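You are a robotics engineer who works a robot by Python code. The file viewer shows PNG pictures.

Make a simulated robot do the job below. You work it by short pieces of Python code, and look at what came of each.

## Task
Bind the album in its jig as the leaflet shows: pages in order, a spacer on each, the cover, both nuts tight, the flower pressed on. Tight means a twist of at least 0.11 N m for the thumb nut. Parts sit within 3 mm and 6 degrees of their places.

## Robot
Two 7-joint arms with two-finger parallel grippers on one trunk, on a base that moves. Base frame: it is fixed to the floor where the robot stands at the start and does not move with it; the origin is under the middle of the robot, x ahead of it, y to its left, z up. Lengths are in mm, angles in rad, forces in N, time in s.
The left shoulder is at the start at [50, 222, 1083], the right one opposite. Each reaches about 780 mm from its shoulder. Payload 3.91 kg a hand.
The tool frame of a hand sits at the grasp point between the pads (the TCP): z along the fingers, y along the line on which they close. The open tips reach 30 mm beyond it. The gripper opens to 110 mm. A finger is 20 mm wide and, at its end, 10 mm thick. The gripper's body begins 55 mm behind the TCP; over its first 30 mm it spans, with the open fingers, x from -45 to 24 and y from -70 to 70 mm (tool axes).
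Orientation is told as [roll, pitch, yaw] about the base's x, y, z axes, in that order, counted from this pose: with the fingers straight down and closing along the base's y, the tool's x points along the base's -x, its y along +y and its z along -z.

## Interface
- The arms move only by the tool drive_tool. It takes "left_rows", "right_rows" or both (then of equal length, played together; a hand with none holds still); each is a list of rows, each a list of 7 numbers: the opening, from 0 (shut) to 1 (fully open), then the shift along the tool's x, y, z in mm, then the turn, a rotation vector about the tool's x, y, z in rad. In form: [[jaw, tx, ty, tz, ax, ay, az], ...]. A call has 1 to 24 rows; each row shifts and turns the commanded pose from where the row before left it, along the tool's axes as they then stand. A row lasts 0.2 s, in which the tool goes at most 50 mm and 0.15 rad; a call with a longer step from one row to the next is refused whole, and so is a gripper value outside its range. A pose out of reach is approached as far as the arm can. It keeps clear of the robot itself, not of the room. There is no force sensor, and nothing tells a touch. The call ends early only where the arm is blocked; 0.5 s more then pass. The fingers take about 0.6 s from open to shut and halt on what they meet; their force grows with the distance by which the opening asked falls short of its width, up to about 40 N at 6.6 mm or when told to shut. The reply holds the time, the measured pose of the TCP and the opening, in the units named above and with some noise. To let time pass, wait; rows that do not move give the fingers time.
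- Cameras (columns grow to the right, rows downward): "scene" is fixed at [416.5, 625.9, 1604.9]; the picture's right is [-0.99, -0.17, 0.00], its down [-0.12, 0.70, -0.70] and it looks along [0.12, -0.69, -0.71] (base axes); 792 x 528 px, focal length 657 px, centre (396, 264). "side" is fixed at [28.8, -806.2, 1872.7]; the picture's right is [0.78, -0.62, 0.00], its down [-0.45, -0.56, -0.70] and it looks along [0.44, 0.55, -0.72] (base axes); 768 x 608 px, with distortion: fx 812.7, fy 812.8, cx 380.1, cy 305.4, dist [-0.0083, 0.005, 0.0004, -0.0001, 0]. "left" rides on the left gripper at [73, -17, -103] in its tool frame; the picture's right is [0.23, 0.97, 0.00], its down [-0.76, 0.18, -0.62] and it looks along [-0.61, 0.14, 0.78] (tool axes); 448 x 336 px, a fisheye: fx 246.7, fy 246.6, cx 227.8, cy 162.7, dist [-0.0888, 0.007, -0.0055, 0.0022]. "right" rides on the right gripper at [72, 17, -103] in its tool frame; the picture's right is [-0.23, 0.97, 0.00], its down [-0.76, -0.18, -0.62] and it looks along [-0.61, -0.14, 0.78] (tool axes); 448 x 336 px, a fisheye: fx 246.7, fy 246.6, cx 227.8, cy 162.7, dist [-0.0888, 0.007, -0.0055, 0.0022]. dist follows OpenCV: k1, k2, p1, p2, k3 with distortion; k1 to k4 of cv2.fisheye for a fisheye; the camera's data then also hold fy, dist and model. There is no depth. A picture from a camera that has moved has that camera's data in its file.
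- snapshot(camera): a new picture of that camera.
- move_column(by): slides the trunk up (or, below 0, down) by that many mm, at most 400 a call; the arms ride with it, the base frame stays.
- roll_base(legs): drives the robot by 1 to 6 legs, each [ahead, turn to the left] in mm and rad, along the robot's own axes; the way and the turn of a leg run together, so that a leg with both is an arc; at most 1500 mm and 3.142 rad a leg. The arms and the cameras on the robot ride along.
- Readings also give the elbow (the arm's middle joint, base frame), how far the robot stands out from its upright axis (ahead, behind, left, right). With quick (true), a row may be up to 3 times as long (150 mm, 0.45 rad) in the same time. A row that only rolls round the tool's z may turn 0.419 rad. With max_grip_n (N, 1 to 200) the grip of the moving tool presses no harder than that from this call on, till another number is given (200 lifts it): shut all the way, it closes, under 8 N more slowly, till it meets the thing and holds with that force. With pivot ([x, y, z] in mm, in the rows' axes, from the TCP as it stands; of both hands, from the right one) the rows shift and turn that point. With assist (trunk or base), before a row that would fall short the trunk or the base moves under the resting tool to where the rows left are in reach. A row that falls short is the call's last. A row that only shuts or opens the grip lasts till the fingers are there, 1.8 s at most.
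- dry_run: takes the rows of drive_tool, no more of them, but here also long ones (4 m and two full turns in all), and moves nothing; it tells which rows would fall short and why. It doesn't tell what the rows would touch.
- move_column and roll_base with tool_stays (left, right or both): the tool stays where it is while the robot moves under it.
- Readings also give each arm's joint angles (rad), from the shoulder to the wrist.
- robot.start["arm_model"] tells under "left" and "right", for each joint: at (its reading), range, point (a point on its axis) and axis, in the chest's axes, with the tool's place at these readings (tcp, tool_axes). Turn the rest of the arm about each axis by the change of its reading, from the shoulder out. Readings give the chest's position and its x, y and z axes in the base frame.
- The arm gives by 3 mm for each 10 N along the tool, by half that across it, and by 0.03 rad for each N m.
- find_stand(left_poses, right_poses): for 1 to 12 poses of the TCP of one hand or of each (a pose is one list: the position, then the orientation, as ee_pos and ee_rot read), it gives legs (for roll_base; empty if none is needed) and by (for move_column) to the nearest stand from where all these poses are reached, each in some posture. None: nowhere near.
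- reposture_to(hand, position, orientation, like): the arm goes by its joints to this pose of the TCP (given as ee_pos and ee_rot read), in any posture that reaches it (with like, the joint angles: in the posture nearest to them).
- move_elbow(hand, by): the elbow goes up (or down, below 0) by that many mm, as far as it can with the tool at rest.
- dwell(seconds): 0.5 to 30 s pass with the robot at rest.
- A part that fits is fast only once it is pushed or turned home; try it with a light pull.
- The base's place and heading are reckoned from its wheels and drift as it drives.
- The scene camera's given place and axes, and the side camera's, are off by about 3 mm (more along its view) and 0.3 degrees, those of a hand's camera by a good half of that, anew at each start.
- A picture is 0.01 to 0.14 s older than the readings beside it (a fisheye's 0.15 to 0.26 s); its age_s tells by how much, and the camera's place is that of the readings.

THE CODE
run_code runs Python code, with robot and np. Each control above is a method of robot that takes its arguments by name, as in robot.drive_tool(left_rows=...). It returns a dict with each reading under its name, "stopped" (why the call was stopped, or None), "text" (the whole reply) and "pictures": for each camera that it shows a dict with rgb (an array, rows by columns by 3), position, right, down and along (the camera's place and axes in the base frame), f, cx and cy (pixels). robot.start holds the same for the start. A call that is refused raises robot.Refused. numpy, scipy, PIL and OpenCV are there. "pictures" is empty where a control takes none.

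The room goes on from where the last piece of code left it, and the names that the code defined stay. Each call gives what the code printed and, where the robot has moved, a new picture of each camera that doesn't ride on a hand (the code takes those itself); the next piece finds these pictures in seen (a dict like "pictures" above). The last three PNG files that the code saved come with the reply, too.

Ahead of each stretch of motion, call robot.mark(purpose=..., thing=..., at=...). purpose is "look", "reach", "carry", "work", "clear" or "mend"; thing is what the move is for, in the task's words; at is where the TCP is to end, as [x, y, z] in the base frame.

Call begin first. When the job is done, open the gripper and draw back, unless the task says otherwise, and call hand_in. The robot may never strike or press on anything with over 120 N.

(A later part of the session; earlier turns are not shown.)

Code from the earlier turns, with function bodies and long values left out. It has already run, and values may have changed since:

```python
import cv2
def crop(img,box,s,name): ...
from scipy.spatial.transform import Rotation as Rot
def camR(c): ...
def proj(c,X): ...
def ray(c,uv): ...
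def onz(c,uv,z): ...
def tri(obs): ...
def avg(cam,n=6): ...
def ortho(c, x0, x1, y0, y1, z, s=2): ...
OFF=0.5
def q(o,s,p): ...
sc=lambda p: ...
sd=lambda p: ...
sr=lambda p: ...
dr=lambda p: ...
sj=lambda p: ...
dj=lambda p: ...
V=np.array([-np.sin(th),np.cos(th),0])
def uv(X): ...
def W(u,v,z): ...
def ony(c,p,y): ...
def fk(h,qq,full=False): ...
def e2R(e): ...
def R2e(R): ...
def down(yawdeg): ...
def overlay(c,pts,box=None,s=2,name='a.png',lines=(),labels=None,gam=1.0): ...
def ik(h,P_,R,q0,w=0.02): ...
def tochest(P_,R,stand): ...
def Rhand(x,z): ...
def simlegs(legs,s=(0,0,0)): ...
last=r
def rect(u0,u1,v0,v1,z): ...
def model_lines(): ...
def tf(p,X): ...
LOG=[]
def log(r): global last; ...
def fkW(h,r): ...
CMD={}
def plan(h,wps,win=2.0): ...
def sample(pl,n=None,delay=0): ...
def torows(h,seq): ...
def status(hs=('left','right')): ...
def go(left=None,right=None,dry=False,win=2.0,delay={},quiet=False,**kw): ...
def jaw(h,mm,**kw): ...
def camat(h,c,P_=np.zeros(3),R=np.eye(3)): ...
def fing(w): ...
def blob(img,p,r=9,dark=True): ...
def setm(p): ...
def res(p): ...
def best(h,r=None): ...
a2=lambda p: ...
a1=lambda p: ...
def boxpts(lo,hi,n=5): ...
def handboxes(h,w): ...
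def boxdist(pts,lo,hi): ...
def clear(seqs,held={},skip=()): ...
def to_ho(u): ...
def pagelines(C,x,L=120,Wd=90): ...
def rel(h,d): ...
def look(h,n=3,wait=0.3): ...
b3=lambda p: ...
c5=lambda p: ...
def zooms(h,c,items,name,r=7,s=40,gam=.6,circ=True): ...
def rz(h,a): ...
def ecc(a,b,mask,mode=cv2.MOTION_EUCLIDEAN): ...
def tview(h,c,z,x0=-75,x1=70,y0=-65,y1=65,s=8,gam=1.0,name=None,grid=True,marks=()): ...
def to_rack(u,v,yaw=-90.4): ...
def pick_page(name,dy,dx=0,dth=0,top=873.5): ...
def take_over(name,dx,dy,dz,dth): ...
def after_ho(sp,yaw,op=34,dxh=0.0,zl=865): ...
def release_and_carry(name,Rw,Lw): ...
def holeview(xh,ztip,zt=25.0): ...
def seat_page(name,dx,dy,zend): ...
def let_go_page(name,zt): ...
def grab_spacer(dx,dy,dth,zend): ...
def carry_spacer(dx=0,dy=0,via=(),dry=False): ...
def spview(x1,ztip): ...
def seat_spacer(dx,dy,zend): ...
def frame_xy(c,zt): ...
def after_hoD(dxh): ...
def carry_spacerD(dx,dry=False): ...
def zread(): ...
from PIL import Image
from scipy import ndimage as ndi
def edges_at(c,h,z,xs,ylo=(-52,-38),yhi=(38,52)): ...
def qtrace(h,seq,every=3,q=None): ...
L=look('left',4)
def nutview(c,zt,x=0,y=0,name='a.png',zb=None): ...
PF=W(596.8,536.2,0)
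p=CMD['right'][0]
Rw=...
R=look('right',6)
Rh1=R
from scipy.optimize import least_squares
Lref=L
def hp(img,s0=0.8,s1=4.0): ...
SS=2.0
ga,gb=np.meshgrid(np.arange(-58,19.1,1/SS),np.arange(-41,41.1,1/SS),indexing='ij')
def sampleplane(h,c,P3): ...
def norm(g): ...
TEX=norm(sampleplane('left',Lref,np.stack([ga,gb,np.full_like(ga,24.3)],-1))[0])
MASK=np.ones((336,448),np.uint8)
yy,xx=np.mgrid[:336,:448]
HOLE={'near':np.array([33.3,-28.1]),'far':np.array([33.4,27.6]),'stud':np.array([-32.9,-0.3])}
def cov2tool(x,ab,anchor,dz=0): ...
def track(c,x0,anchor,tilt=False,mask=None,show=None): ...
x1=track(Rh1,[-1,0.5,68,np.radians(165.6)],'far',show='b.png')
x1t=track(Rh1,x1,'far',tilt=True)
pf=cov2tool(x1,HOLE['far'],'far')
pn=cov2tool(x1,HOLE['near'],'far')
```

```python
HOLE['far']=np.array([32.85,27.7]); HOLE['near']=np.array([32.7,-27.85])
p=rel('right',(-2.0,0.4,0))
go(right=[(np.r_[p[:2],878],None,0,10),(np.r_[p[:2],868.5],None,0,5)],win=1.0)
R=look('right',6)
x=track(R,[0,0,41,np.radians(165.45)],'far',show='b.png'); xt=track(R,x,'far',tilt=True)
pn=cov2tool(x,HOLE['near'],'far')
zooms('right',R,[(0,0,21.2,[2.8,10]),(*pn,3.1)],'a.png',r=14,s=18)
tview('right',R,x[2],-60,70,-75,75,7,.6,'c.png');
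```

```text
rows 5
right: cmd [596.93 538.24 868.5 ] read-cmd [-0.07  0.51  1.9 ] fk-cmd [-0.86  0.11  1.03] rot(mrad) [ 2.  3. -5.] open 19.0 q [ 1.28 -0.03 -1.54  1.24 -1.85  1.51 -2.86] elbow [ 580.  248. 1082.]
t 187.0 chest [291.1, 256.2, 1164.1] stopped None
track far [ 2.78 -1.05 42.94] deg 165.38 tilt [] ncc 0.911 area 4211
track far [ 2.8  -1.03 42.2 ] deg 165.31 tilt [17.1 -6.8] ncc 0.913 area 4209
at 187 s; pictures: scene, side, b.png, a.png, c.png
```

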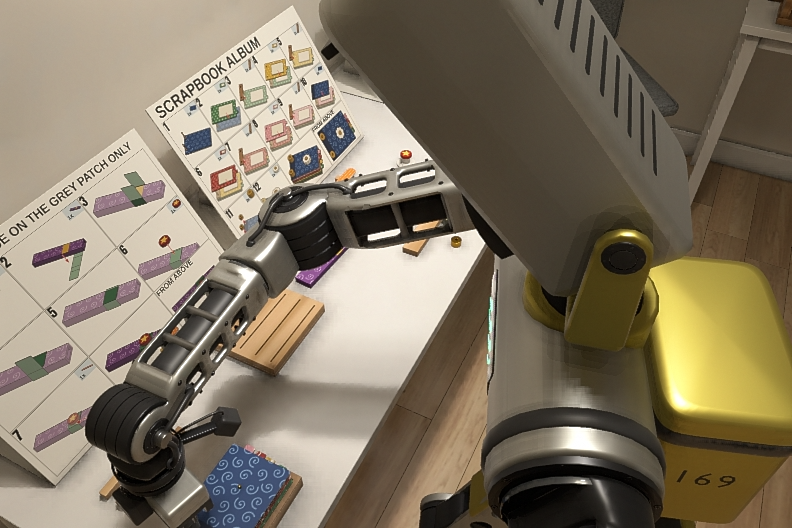

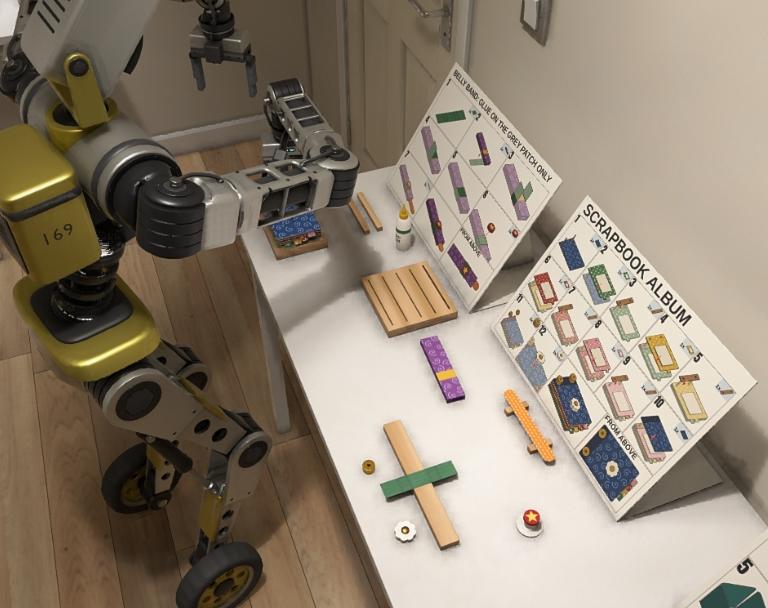

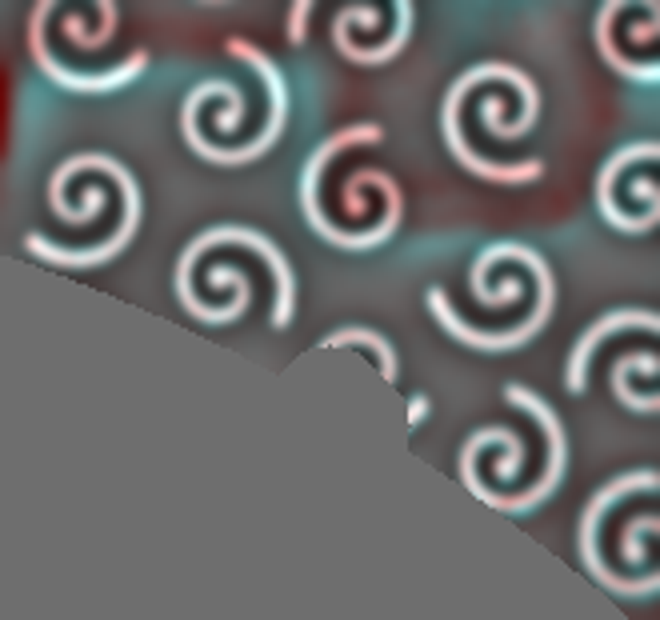

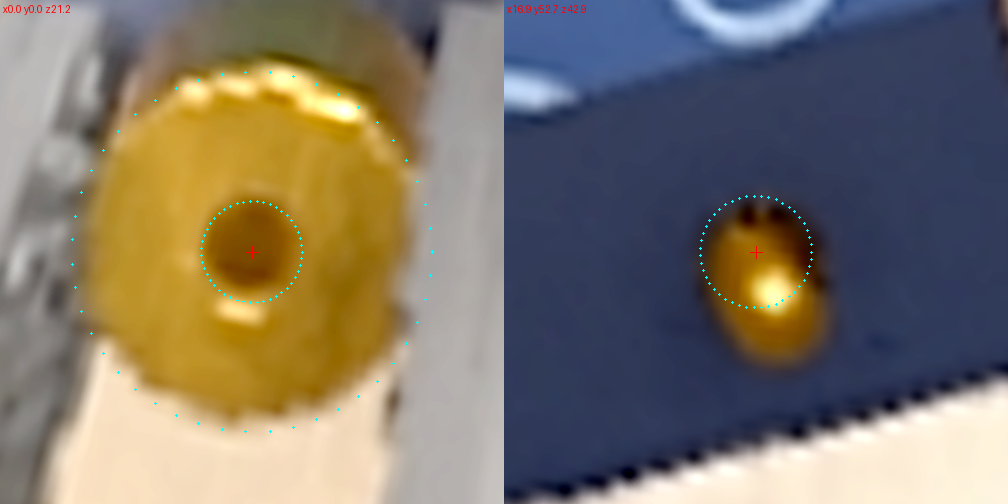

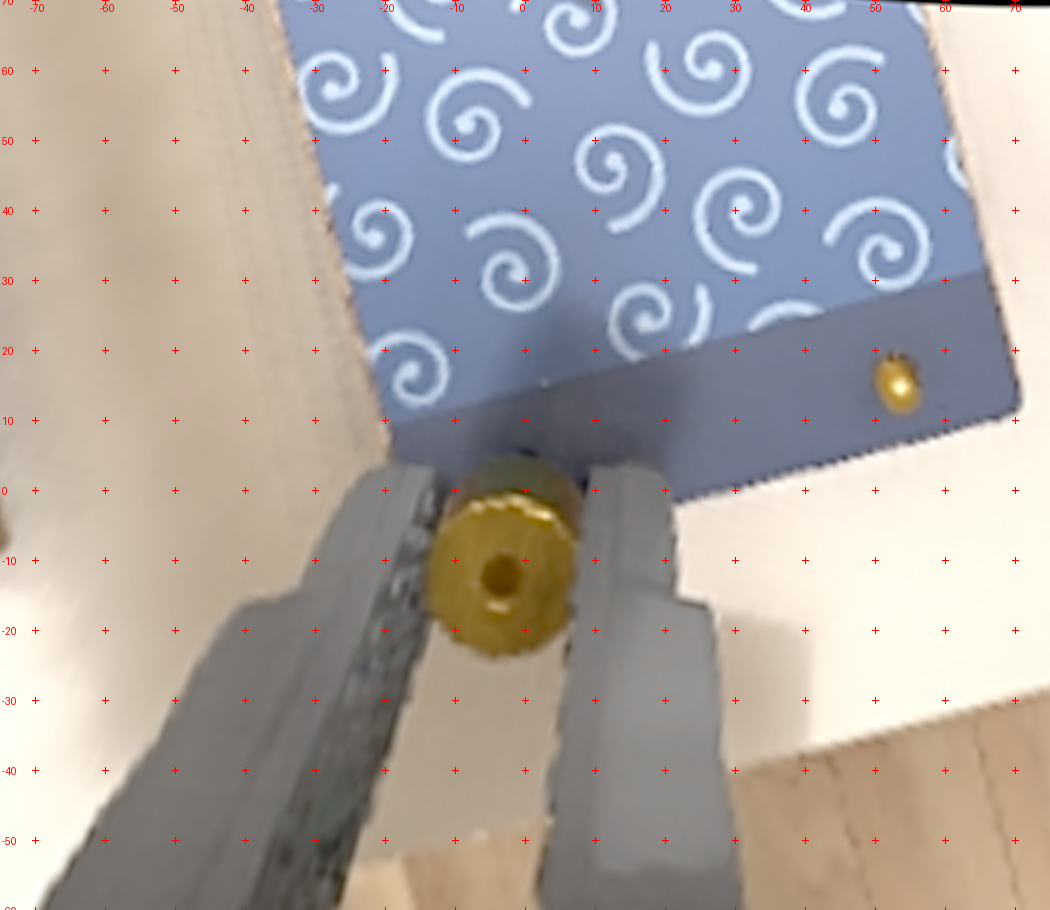

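```python
def nudge(dx,dy,z,anchor,x0,sp=2.5,dth=0,n=5):
    p=rel('right',(dx,dy,0))
    go(right=[(np.r_[p[:2],z],rz('right',dth) if dth else None,None,sp)],win=1.0)
    R=look('right',n); x=track(R,x0,anchor); return R,x
R,x=nudge(2.4,-0.9,866.5,'far',[0.3,0,41,x[3]])
```

```text
rows 3
right: cmd [597.18 535.68 866.5 ] read-cmd [-0.2   1.32  1.1 ] fk-cmd [-0.83  0.06  0.74] rot(mrad) [ 2.  3. -5.] open 19.0 q [ 1.28 -0.02 -1.54  1.25 -1.85  1.51 -2.86] elbow [ 582.  248. 1077.]
t 187.9 chest [291.1, 256.2, 1164.1] stopped None
track far [ 1.03 -0.11 40.7 ] deg 165.38 tilt [] ncc 0.909 area 4272
at 188 s; pictures: scene, side
```

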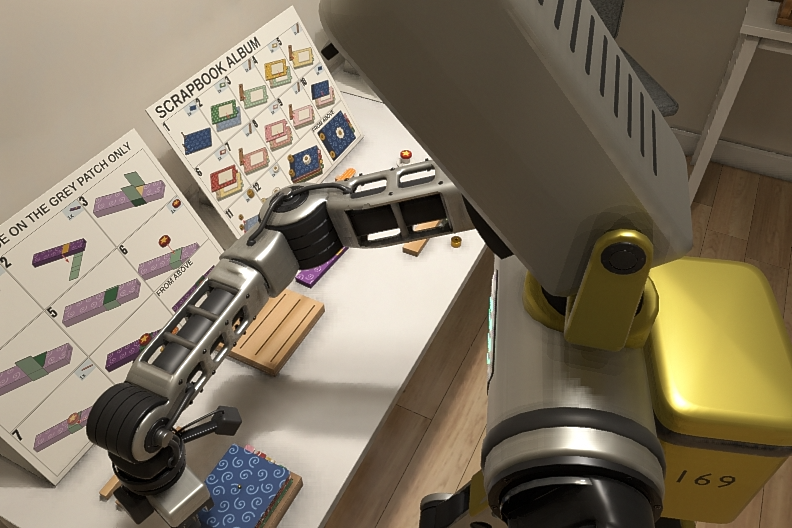

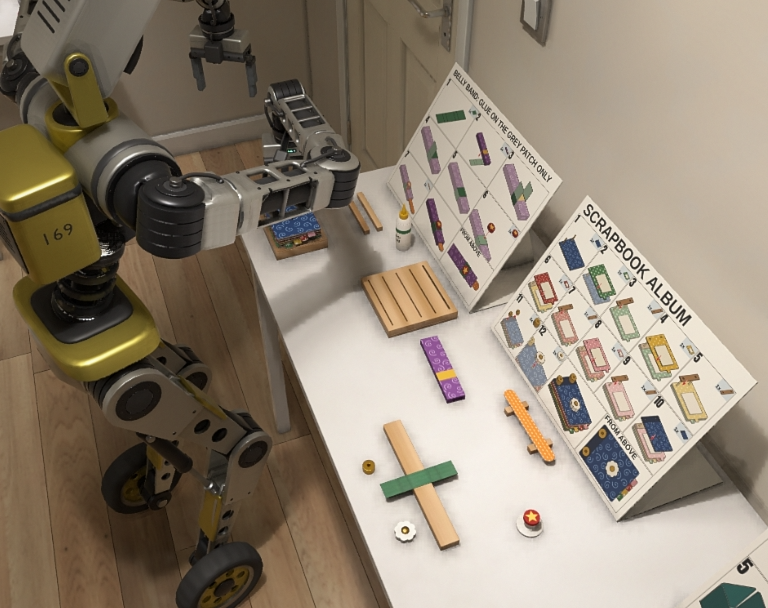

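```python
p=rel('right',(0.85,0,0))
go(right=[(np.r_[p[:2],865.7],None,None,1.2),(np.r_[p[:2],861.5],None,None,2.2)],win=1.0)
R=look('right',6); x=track(R,[0,0,36.5,x[3]],'far')
zooms('right',R,[(0,0,21.2,[2.8,10]),(0,0,32,[10])],'a.png',r=16,s=18)
```

```text
rows 4
right: cmd [596.96 534.86 861.5 ] read-cmd [0.54 1.46 2.2 ] fk-cmd [-0.08  0.44  0.8 ] rot(mrad) [ 4. -0. -9.] open 18.9 q [ 1.27 -0.02 -1.55  1.25 -1.86  1.5  -2.86] elbow [ 583.  249. 1080.]
t 188.9 chest [291.4, 256.3, 1164.1] stopped None
track far [ 0.6   0.13 35.95] deg 165.58 tilt [] ncc 0.908 area 4249
at 189 s; pictures: scene, side, a.png
```

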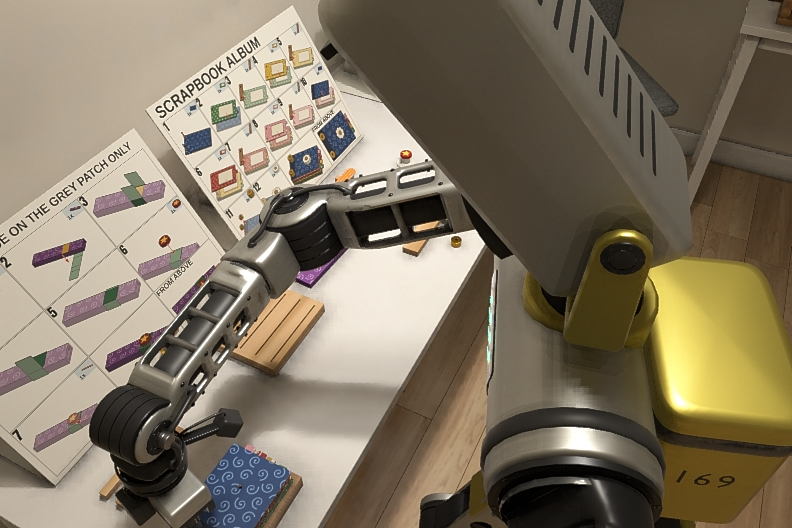

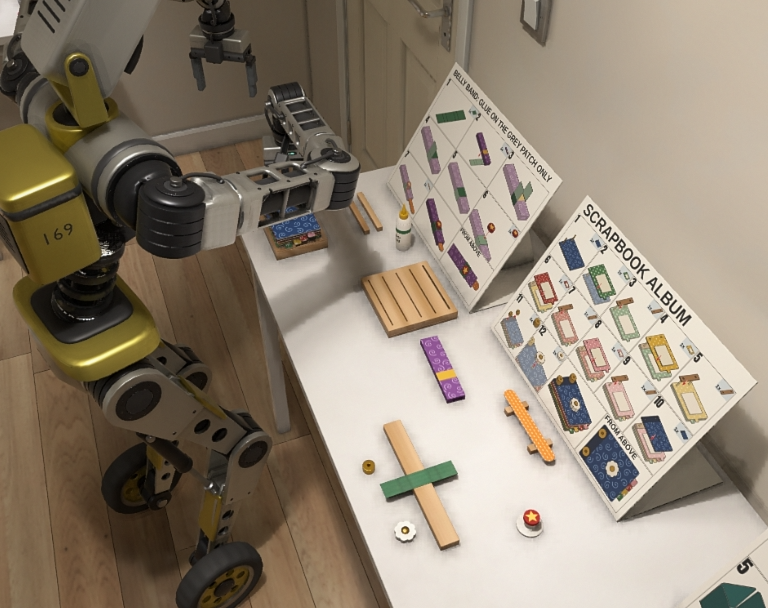

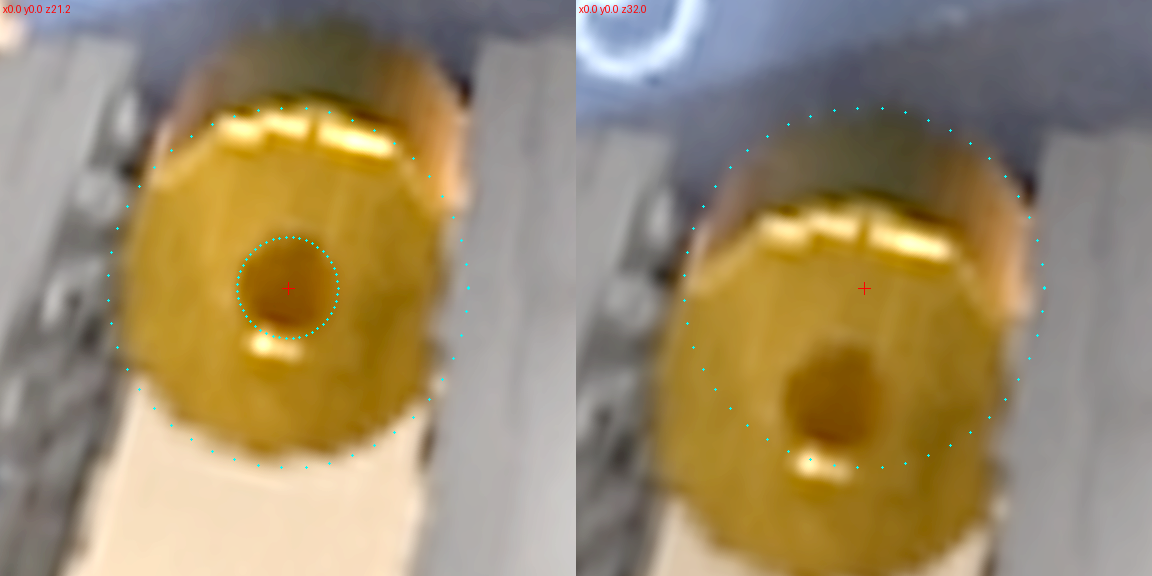

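```python
robot.mark(purpose='work',thing='first nut',at=[float(v) for v in np.r_[CMD['right'][0][:2],857.0]])
R,x=nudge(0.2,0.1,859.5,'far',[0.3,0,34.5,x[3]],sp=2.0)
zooms('right',R,[(0,0,21.2,[2.8,10]),(0,0,32,[10])],'a.png',r=16,s=18)
```

```text
rows 3
right: cmd [596.81 534.7  859.5 ] read-cmd [0.81 1.57 4.1 ] fk-cmd [0.06 1.04 2.82] rot(mrad) [ 3.  1. -6.] open 18.9 q [ 1.27 -0.02 -1.55  1.24 -1.86  1.5  -2.86] elbow [ 583.  249. 1080.]
t 189.9 chest [290.9, 256.1, 1164.1] stopped None
track far [ 0.84  0.45 35.02] deg 165.61 tilt [] ncc 0.908 area 4225
at 190 s; pictures: scene, side, a.png
```

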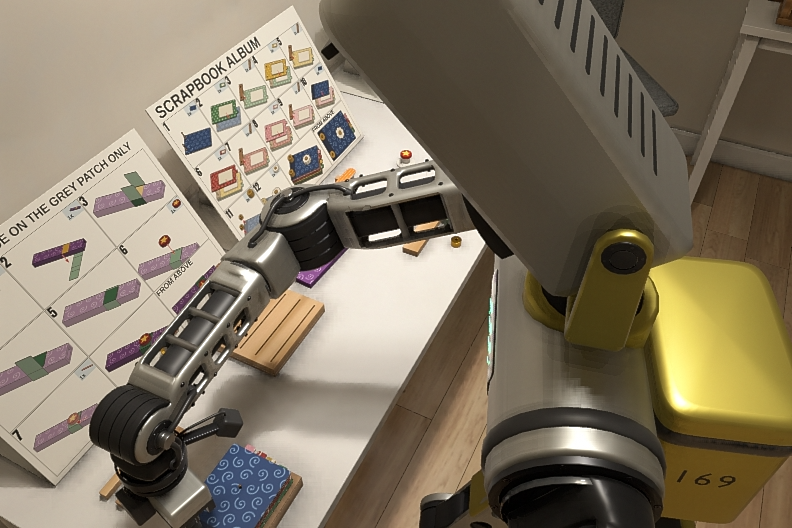

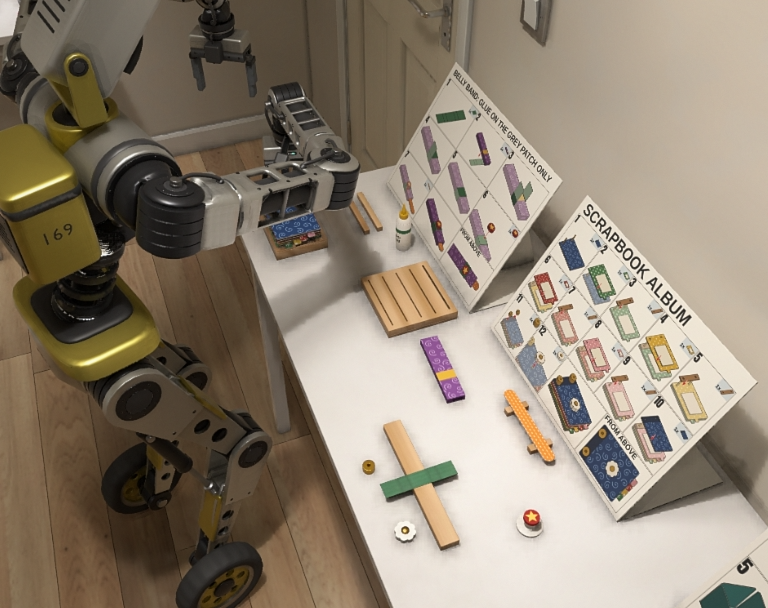

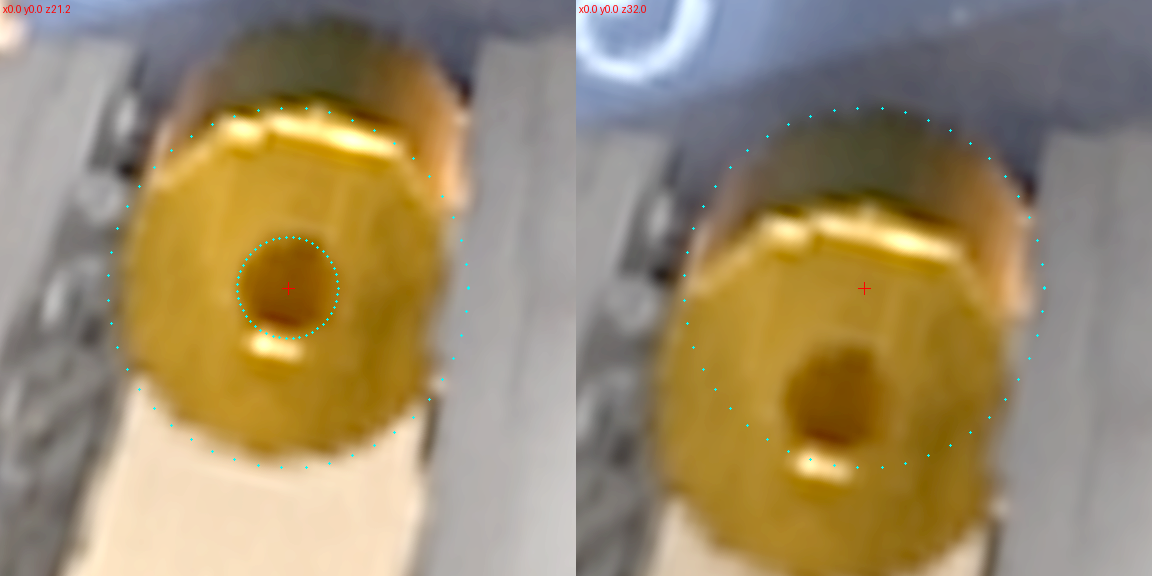

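```python
S0=avg('scene',4); L0=avg('left',4)
def jigmove(S1,S0=None,box=(225,440,310,528)):
    S0=globals()['S0'] if S0 is None else S0
    x0,y0,x1,y1=box
    a=S0['rgb'][y0:y1,x0:x1].astype(np.float32).mean(2); b=S1['rgb'][y0:y1,x0:x1].astype(np.float32).mean(2)
    return np.hstack([cv2.resize(S['rgb'][y0:y1,x0:x1],None,fx=5,fy=5,interpolation=cv2.INTER_CUBIC) for S in (S0,S1)]+[cv2.resize(np.dstack([a,b,b]).astype(np.uint8),None,fx=5,fy=5,interpolation=cv2.INTER_CUBIC)])
def turn(ang,dz,anchor,x,dxy=(0,0),rate=0.145):
    p=rel('right',(dxy[0],dxy[1],dz)); k=int(np.ceil(abs(ang)/2.5)); P0=CMD['right'][0]
    go(right=[(P0+(p-P0)*(i+1)/k,rz('right',ang*(i+1)/k),None,5,rate) for i in range(k)],win=1.0)
    R=look('right',6)
    x=track(R,[0,0,x[2]-dz*0.5,x[3]-ang],anchor,show='b.png')
    zooms('right',R,[(0,0,21.2,[2.8,10]),(0,0,32,[10])],'a.png',r=16,s=18)
    Image.fromarray(jigmove(avg('scene',3))).save('c.png')
    return R,x
R,x=turn(np.pi/2,0.3,'far',x)
```

```text
rows 12
right: cmd [596.81 534.7  859.2 ] read-cmd [0.57 1.7  4.2 ] fk-cmd [0.13 0.8  2.81] rot(mrad) [5. 1. 5.] open 18.9 q [ 1.19 -0.03 -1.42  1.25 -1.98  1.58 -1.33] elbow [ 576.  247. 1058.]
t 192.6 chest [291.2, 256.3, 1163.4] stopped None
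track far [ 0.12 -1.05 35.23] deg 78.11 tilt [] ncc 0.942 area 4578
at 193 s; pictures: scene, side, b.png, a.png, c.png
```

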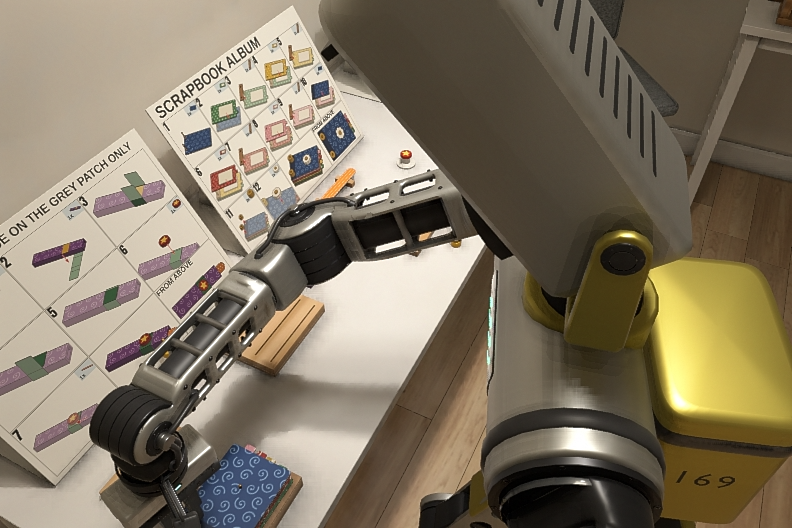

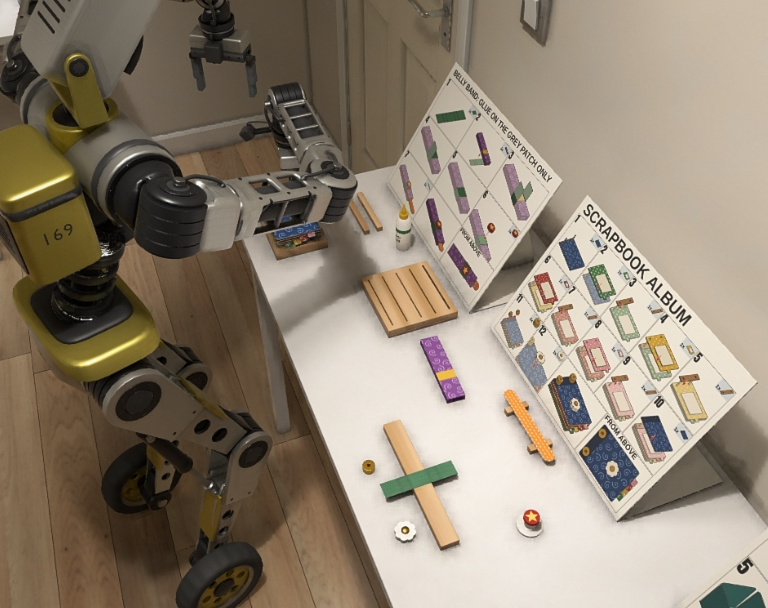

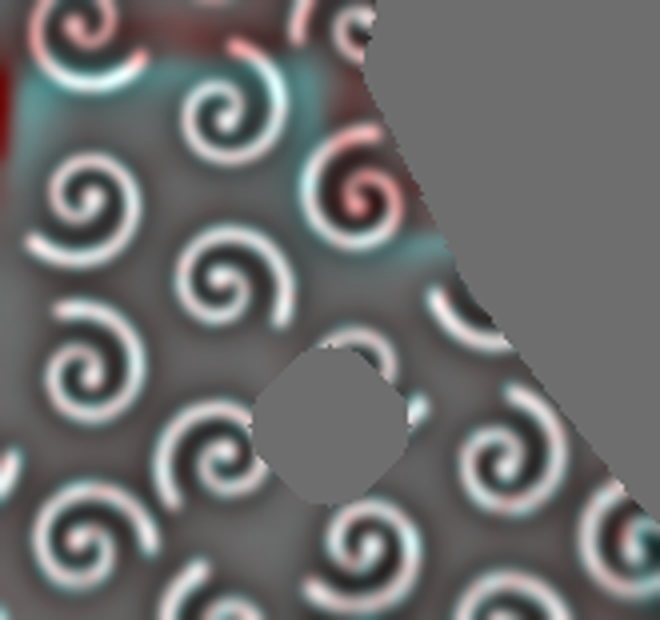

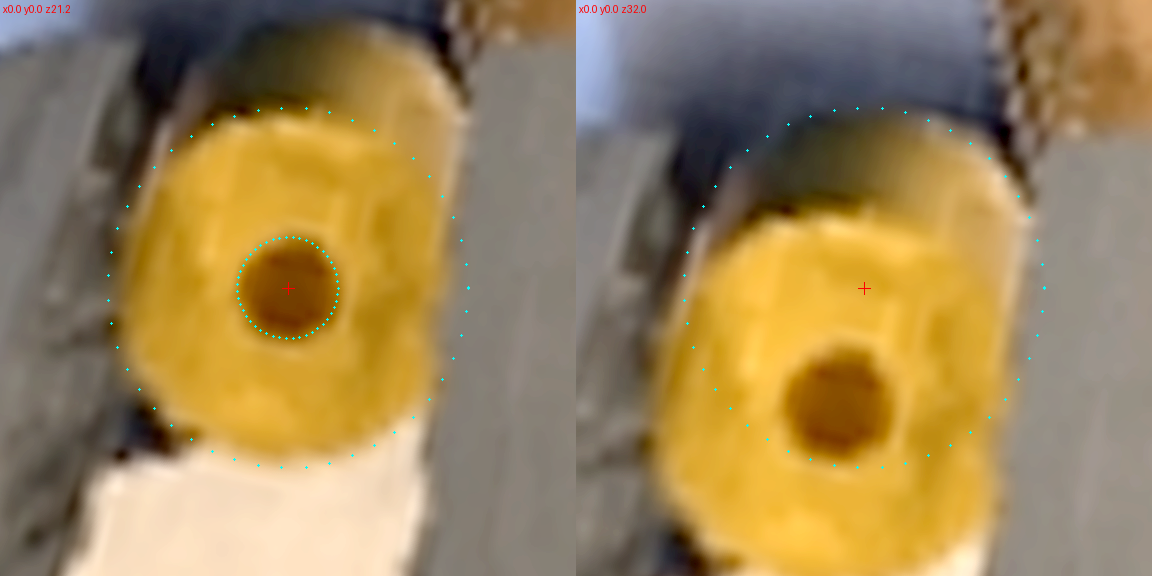

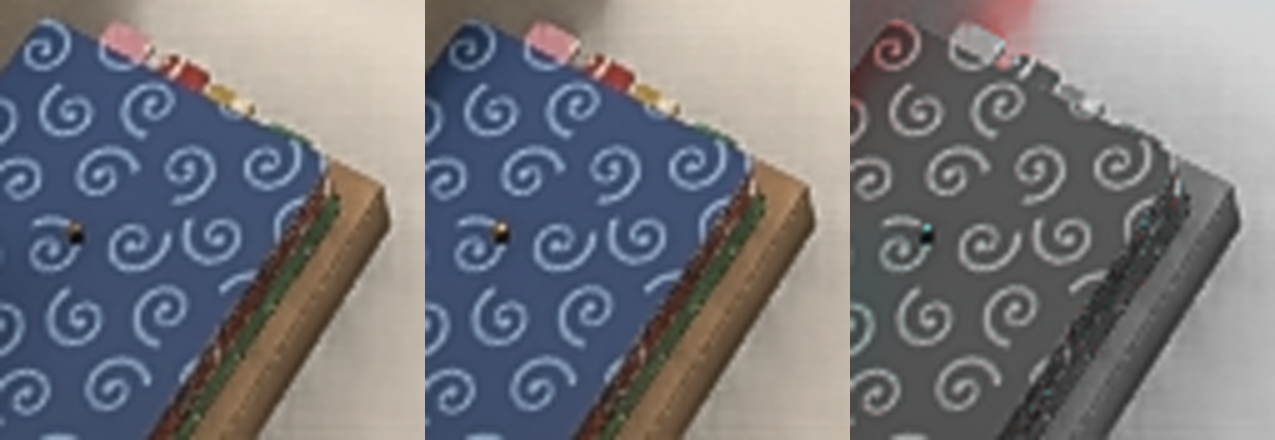

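```python
R,x=turn(np.radians(135),0.2,'far',x); xt=track(R,x,'far',tilt=True); print([l['right_ee_pos'][2] for l in LOG[-4:]])
```

```text
rows 18
right: cmd [596.81 534.7  859.  ] read-cmd [0.6  1.92 3.5 ] fk-cmd [0.88 0.32 2.6 ] rot(mrad) [ 5. -3. -0.] open 18.8 q [ 0.99 -0.09 -1.14  1.25 -2.29  1.77  0.92] elbow [ 546.  253. 1009.]
t 196.6 chest [291.2, 256.2, 1163.4] stopped None
track far [-1.69  0.64 35.32] deg -58.16 tilt [] ncc 0.966 area 1047
track far [-0.98  0.44 34.01] deg -58.09 tilt [-9.3  3. ] ncc 0.967 area 1044
[863.7, 863.6, 863.4, 862.5]
at 197 s; pictures: scene, side, b.png, a.png, c.png
```

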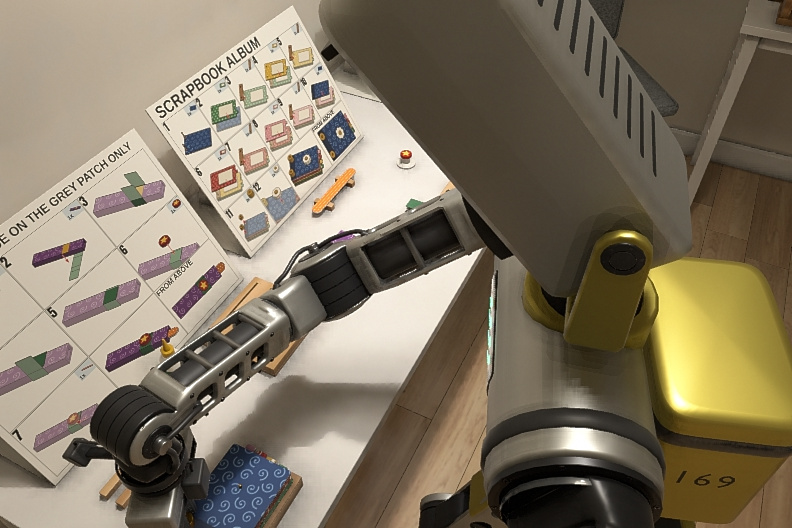

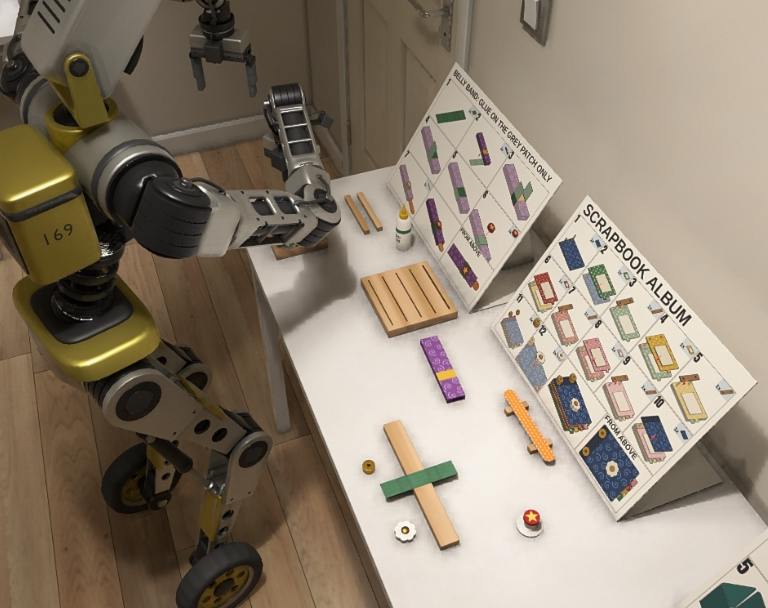

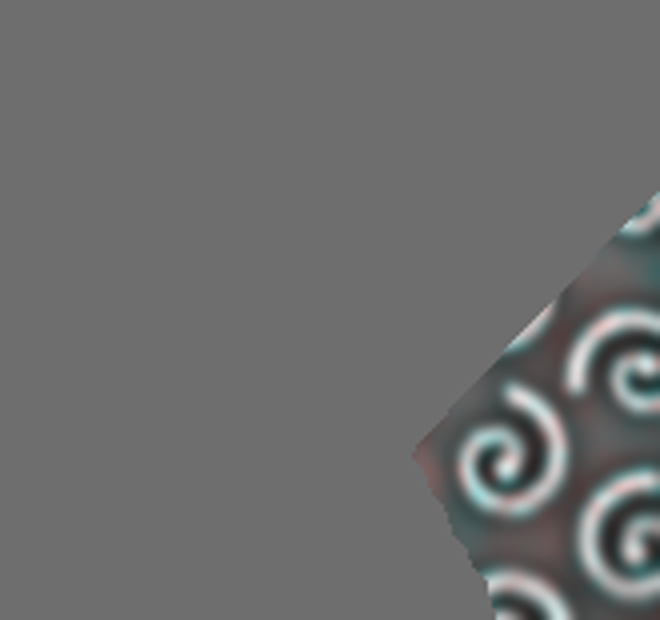

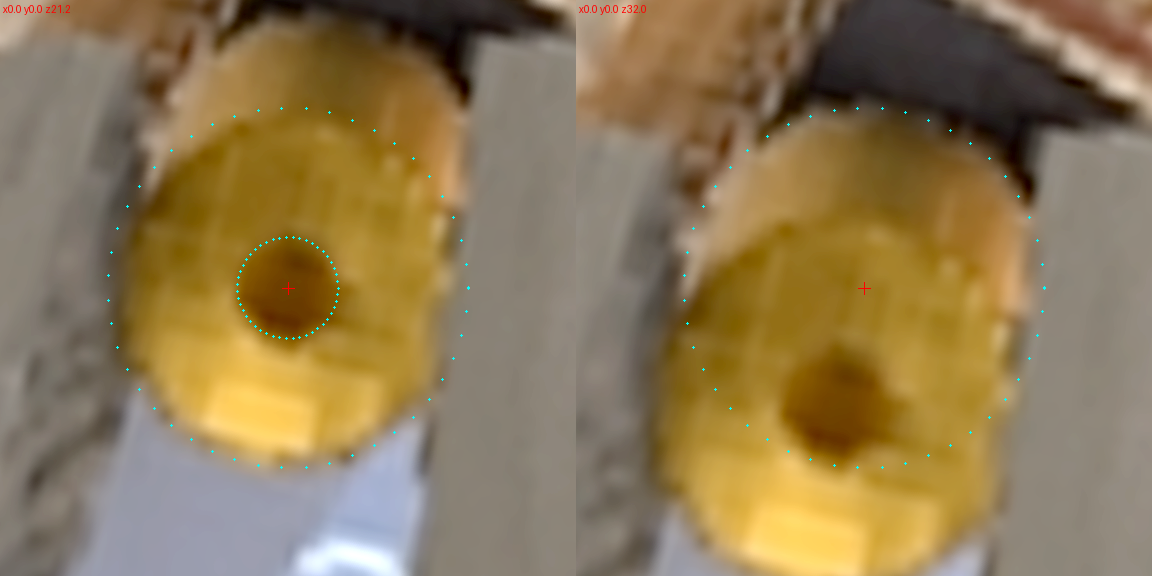

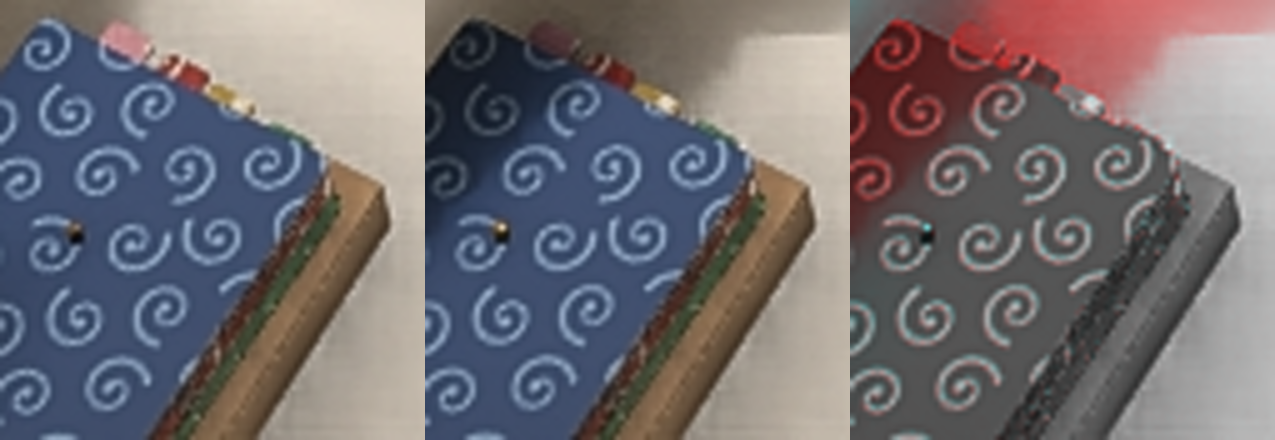

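```python
def regshift(A,B,pts,r=9):
    out=[]
    for (px,py) in pts:
        def pre(S):
            g=S['rgb'].astype(np.float32).mean(2); g=np.log(g+8); return (ndi.gaussian_filter(g,.7)-ndi.gaussian_filter(g,3))
        a=pre(A); b=pre(B); yy_,xx_=np.mgrid[py-r:py+r+1,px-r:px+r+1]
        ta=a[yy_,xx_]
        def f(d):
            tb=ndi.map_coordinates(b,[yy_+d[1],xx_+d[0]],order=3,mode='nearest'); return (tb/tb.std()-ta/ta.std()).ravel()
        out.append(least_squares(f,[0.01,0.01],diff_step=None).x.round(2))
    return np.array(out)
S1=avg('scene',6)
PTS=[(268,474),(250,470),(245,500),(262,492),(298,481),(283,503),(225,495)]
print(regshift(S0,S1,PTS))
L1=avg('left',6)
print(proj(L1,PF+[0,0,830]))
pp=proj(L1,PF+[0,0,830]).astype(int)
im=np.hstack([cv2.resize(c['rgb'][max(pp[1]-40,0):pp[1]+30,pp[0]-35:pp[0]+65],None,fx=7,fy=7,interpolation=cv2.INTER_CUBIC) for c in (L0,L1)])
Image.fromarray((255*(im/255.)**.65).astype(np.uint8)).save('a.png')
Image.fromarray(R['rgb']).resize((896,672),Image.BICUBIC).save('b.png')
```

```text
[[ 0.17 -0.26]
 [ 0.16 -0.25]
 [ 0.17 -0.25]
 [ 0.16 -0.24]
 [ 0.02 -0.04]
 [ 0.06 -0.09]
 [ 0.16 -0.25]]
[319.99 174.77]
at 197 s; pictures: a.png, b.png
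```

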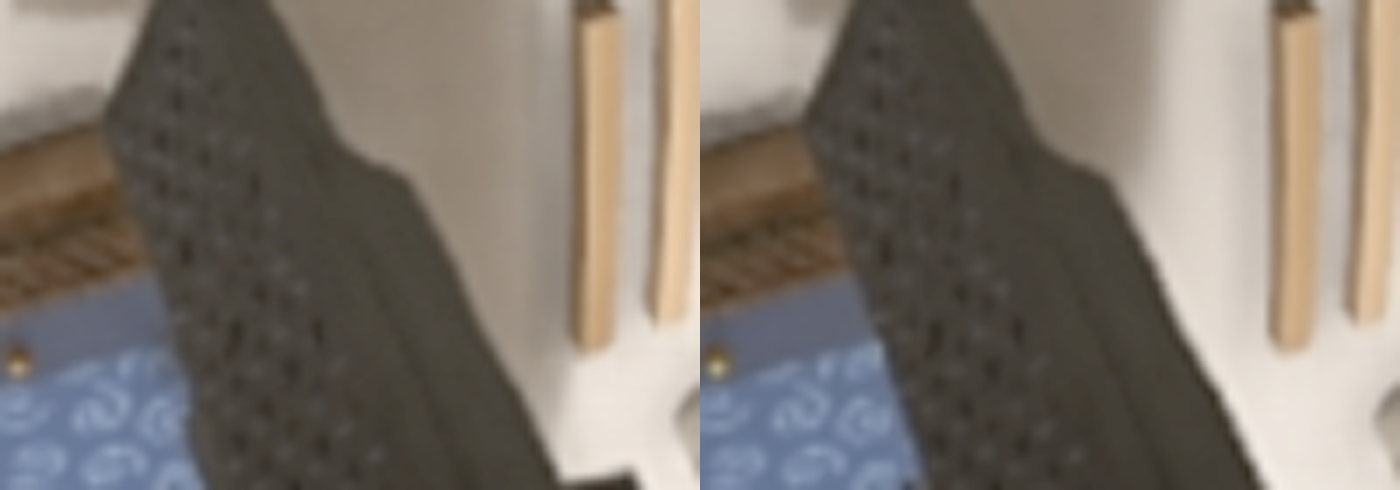

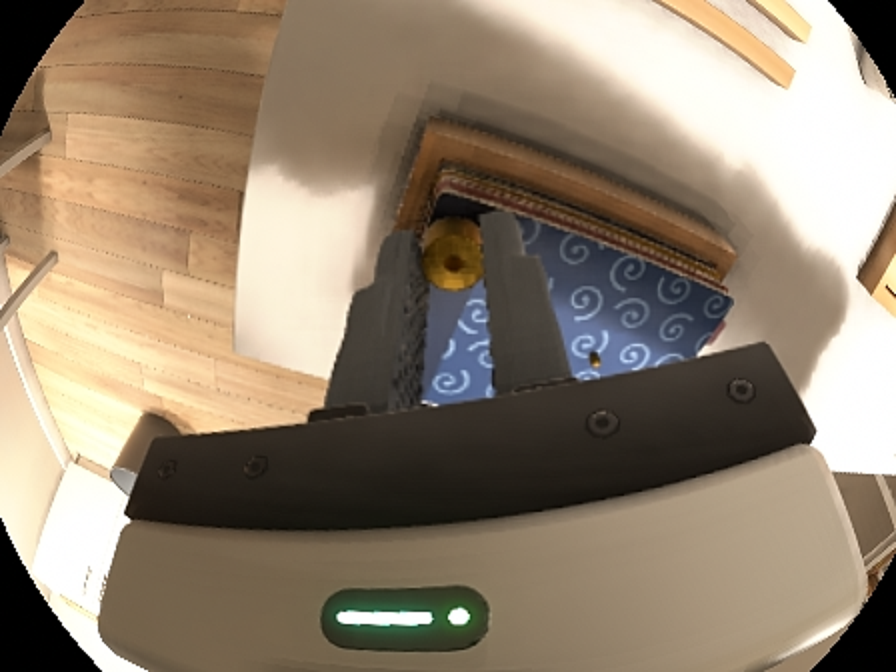

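```python
def rd():
    p=np.array(last['right_ee_pos']); R_=e2R(last['right_ee_rot']); pf,Rf=fkW('right',last)
    return f"z {p[2]:.1f} fkz {pf[2]:.1f} cmd {CMD['right'][0][2]:.1f} d {uv(p-CMD['right'][0])[:2].round(1)} lag {Rot.from_matrix(R_@CMD['right'][1].T).as_rotvec()[2]*1000:.0f} fklag {Rot.from_matrix(Rf@CMD['right'][1].T).as_rotvec()[2]*1000:.0f} open {last['right_opening']} q {last['right_joint angles']}"
def step(deg,dz):
    go(right=[(rel('right',(0,0,dz)),rz('right',np.radians(deg)),None,5,0.148)],win=0.6,quiet=True)
    print(deg,rd()); S=avg('scene',2); sh=regshift(S0,S,[(262,492),(298,481)]); print('   shift',sh.ravel())
    return np.abs(sh).max()
for k in range(3):
    if step(35,0.1)>1.0: break
R=look('right',6); zooms('right',R,[(0,0,21.2,[2.8,10]),(0,0,32,[10])],'a.png',r=16,s=18)
x=track(R,[0,0,34,x[3]-np.radians(35*(k+1))],'far',show='b.png')
```

```text
35 z 862.4 fkz 861.7 cmd 858.9 d [0.7 1.9] lag 2 fklag 1 open 18.8 q [1.005, -0.082, -1.159, 1.243, -2.264, 1.758, 1.538]
   shift [ 0.16 -0.26  0.   -0.03]
35 z 862.3 fkz 861.1 cmd 858.8 d [0.5 1.9] lag 1 fklag 1 open 18.8 q [0.977, -0.094, -1.124, 1.239, -2.309, 1.775, 2.128]
   shift [ 0.18 -0.27  0.03 -0.04]
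35 z 862.1 fkz 861.7 cmd 858.7 d [0.5 1.7] lag 6 fklag 3 open 18.7 q [0.953, -0.101, -1.089, 1.246, -2.349, 1.794, 2.719]
   shift [ 0.18 -0.29  0.02 -0.03]
track far [ 0.61  0.92 33.84] deg -161.08 tilt [] ncc 0.921 area 4839
at 201 s; pictures: scene, side, a.png, b.png
```

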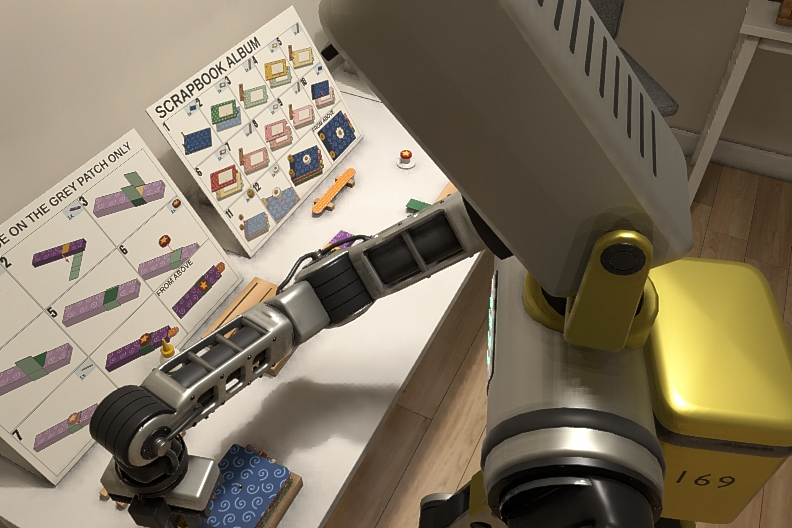

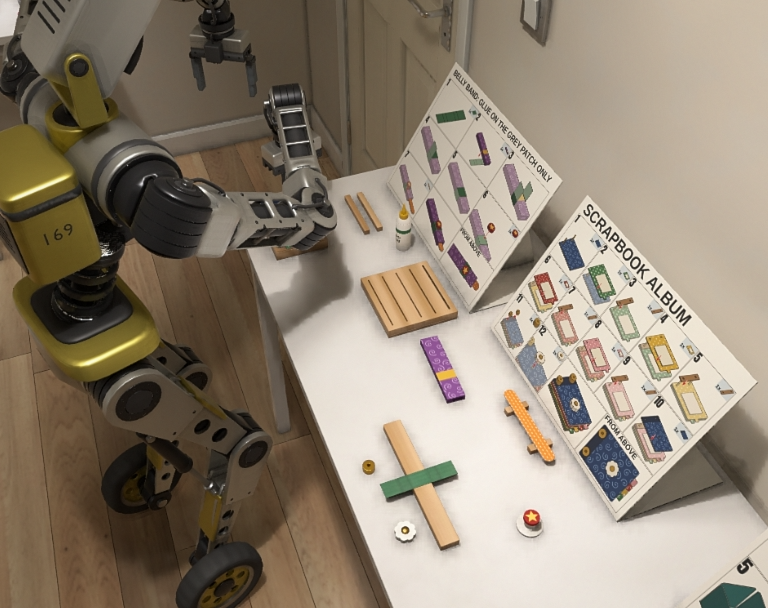

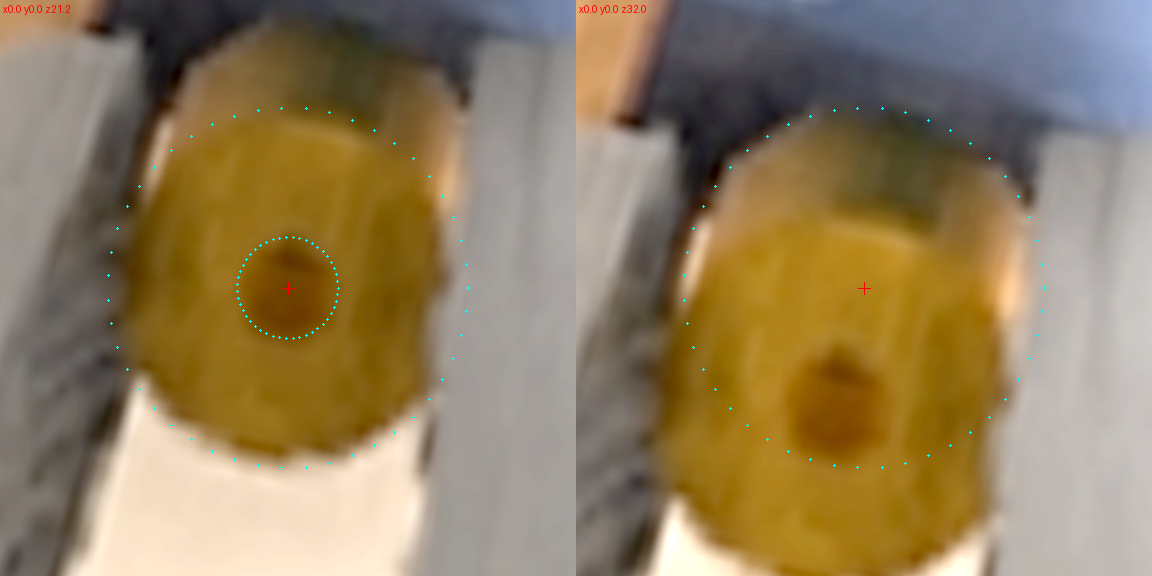

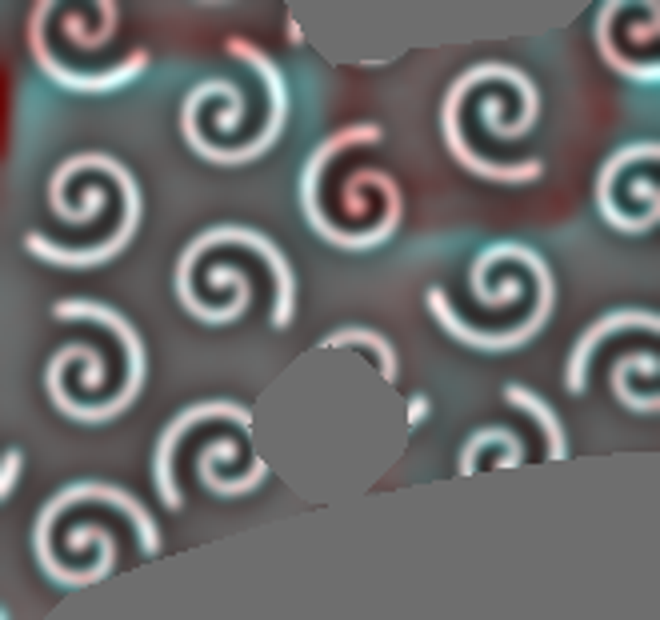

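```python
xt=track(R,x,'far',tilt=True)
print(np.degrees(Rot.from_matrix(CMD['right'][1]@down(0).T).as_rotvec()), last['right_ee_rot'], [k for k in last if 'allow' in k and print(k,last[k])])
tview('right',R,33.8,-100,40,-80,80,6,.6,'a.png')
print(R['age_s'] if 'age_s' in R else R.keys())
R2=look('right',4); x2=track(R2,x,'far')
```

```text
track far [ 0.66  0.91 33.54] deg -161.02 tilt [8.4 1.2] ncc 0.922 area 4836
right joints allow a turn about the tool's z of [0.524, -5.934]
[  0.   0. 105.] [-0.002, -0.002, 1.542] []
0.234
track far [ 0.61  0.92 33.84] deg -161.08 tilt [] ncc 0.921 area 4839
at 201 s; pictures: a.png
```

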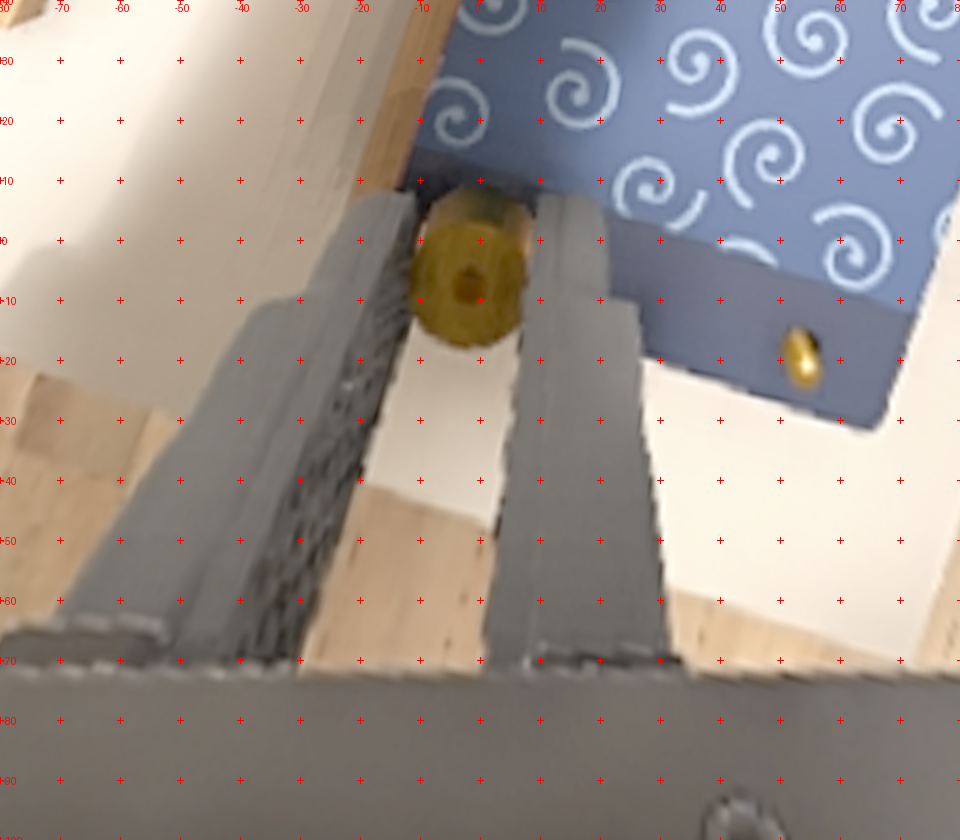

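```python
def rows(h,rr,**kw):
    r=robot.drive_tool(**{h+'_rows':[[float(v) for v in q] for q in rr]},**kw); log(r)
    P_,R_,j=CMD[h]
    for q in rr:
        P_=P_+R_@np.array(q[1:4],float); R_=R_@Rot.from_rotvec(q[4:7]).as_matrix(); j=q[0]
    CMD[h]=[P_,R_,j]; LOG[-1]['cmd']={k:tuple(CMD[k]) for k in CMD}
    if r['stopped']: print('STOPPED',r['text']); raise RuntimeError('stopped')
    return r
def rollprof(ang,vmax=0.41,ramp=2):
    n=int(np.ceil(abs(ang)/vmax+ramp))
    w=np.minimum(1,np.minimum(np.arange(1,n+1),np.arange(n,0,-1))/(ramp+1.0))
    a=ang*w/w.sum(); assert np.abs(a).max()<=0.418
    return list(a)
def windback(deg,op=31,up=1.3,dxy=(0,0)):
    j=op/110
    rr=[[0,dxy[0],dxy[1],-up,0,0,0],[j,0,0,0,0,0,0]]+[[j,0,0,0,0,0,a] for a in rollprof(-np.radians(deg))]+[[j,0,0,0,0,0,0]]
    rows('right',rr); print(len(rr),rd())
d=CMD['right'][1].T@W(0.3,0.7,0)
windback(330,dxy=d[:2])
R=look('right',6); zooms('right',R,[(0,0,21.2,[2.8,10]),(0,0,32,[10])],'a.png',r=16,s=18)
x=track(R,[0,0,34,np.radians(165.5)],'far',show='b.png'); xt=track(R,x,'far',tilt=True)
```

```text
20 z 862.8 fkz 862.4 cmd 860.0 d [-0.6  1.1] lag 5 fklag 3 open 30.5 q [1.356, -0.026, -1.656, 1.239, -1.742, 1.428, -2.852]
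track far [ 1.18 -0.95 34.52] deg 163.69 tilt [] ncc 0.91 area 4240
track far [ 1.2  -0.93 33.54] deg 163.62 tilt [21.1 -3.4] ncc 0.913 area 4232
at 205 s; pictures: scene, side, a.png, b.png
```

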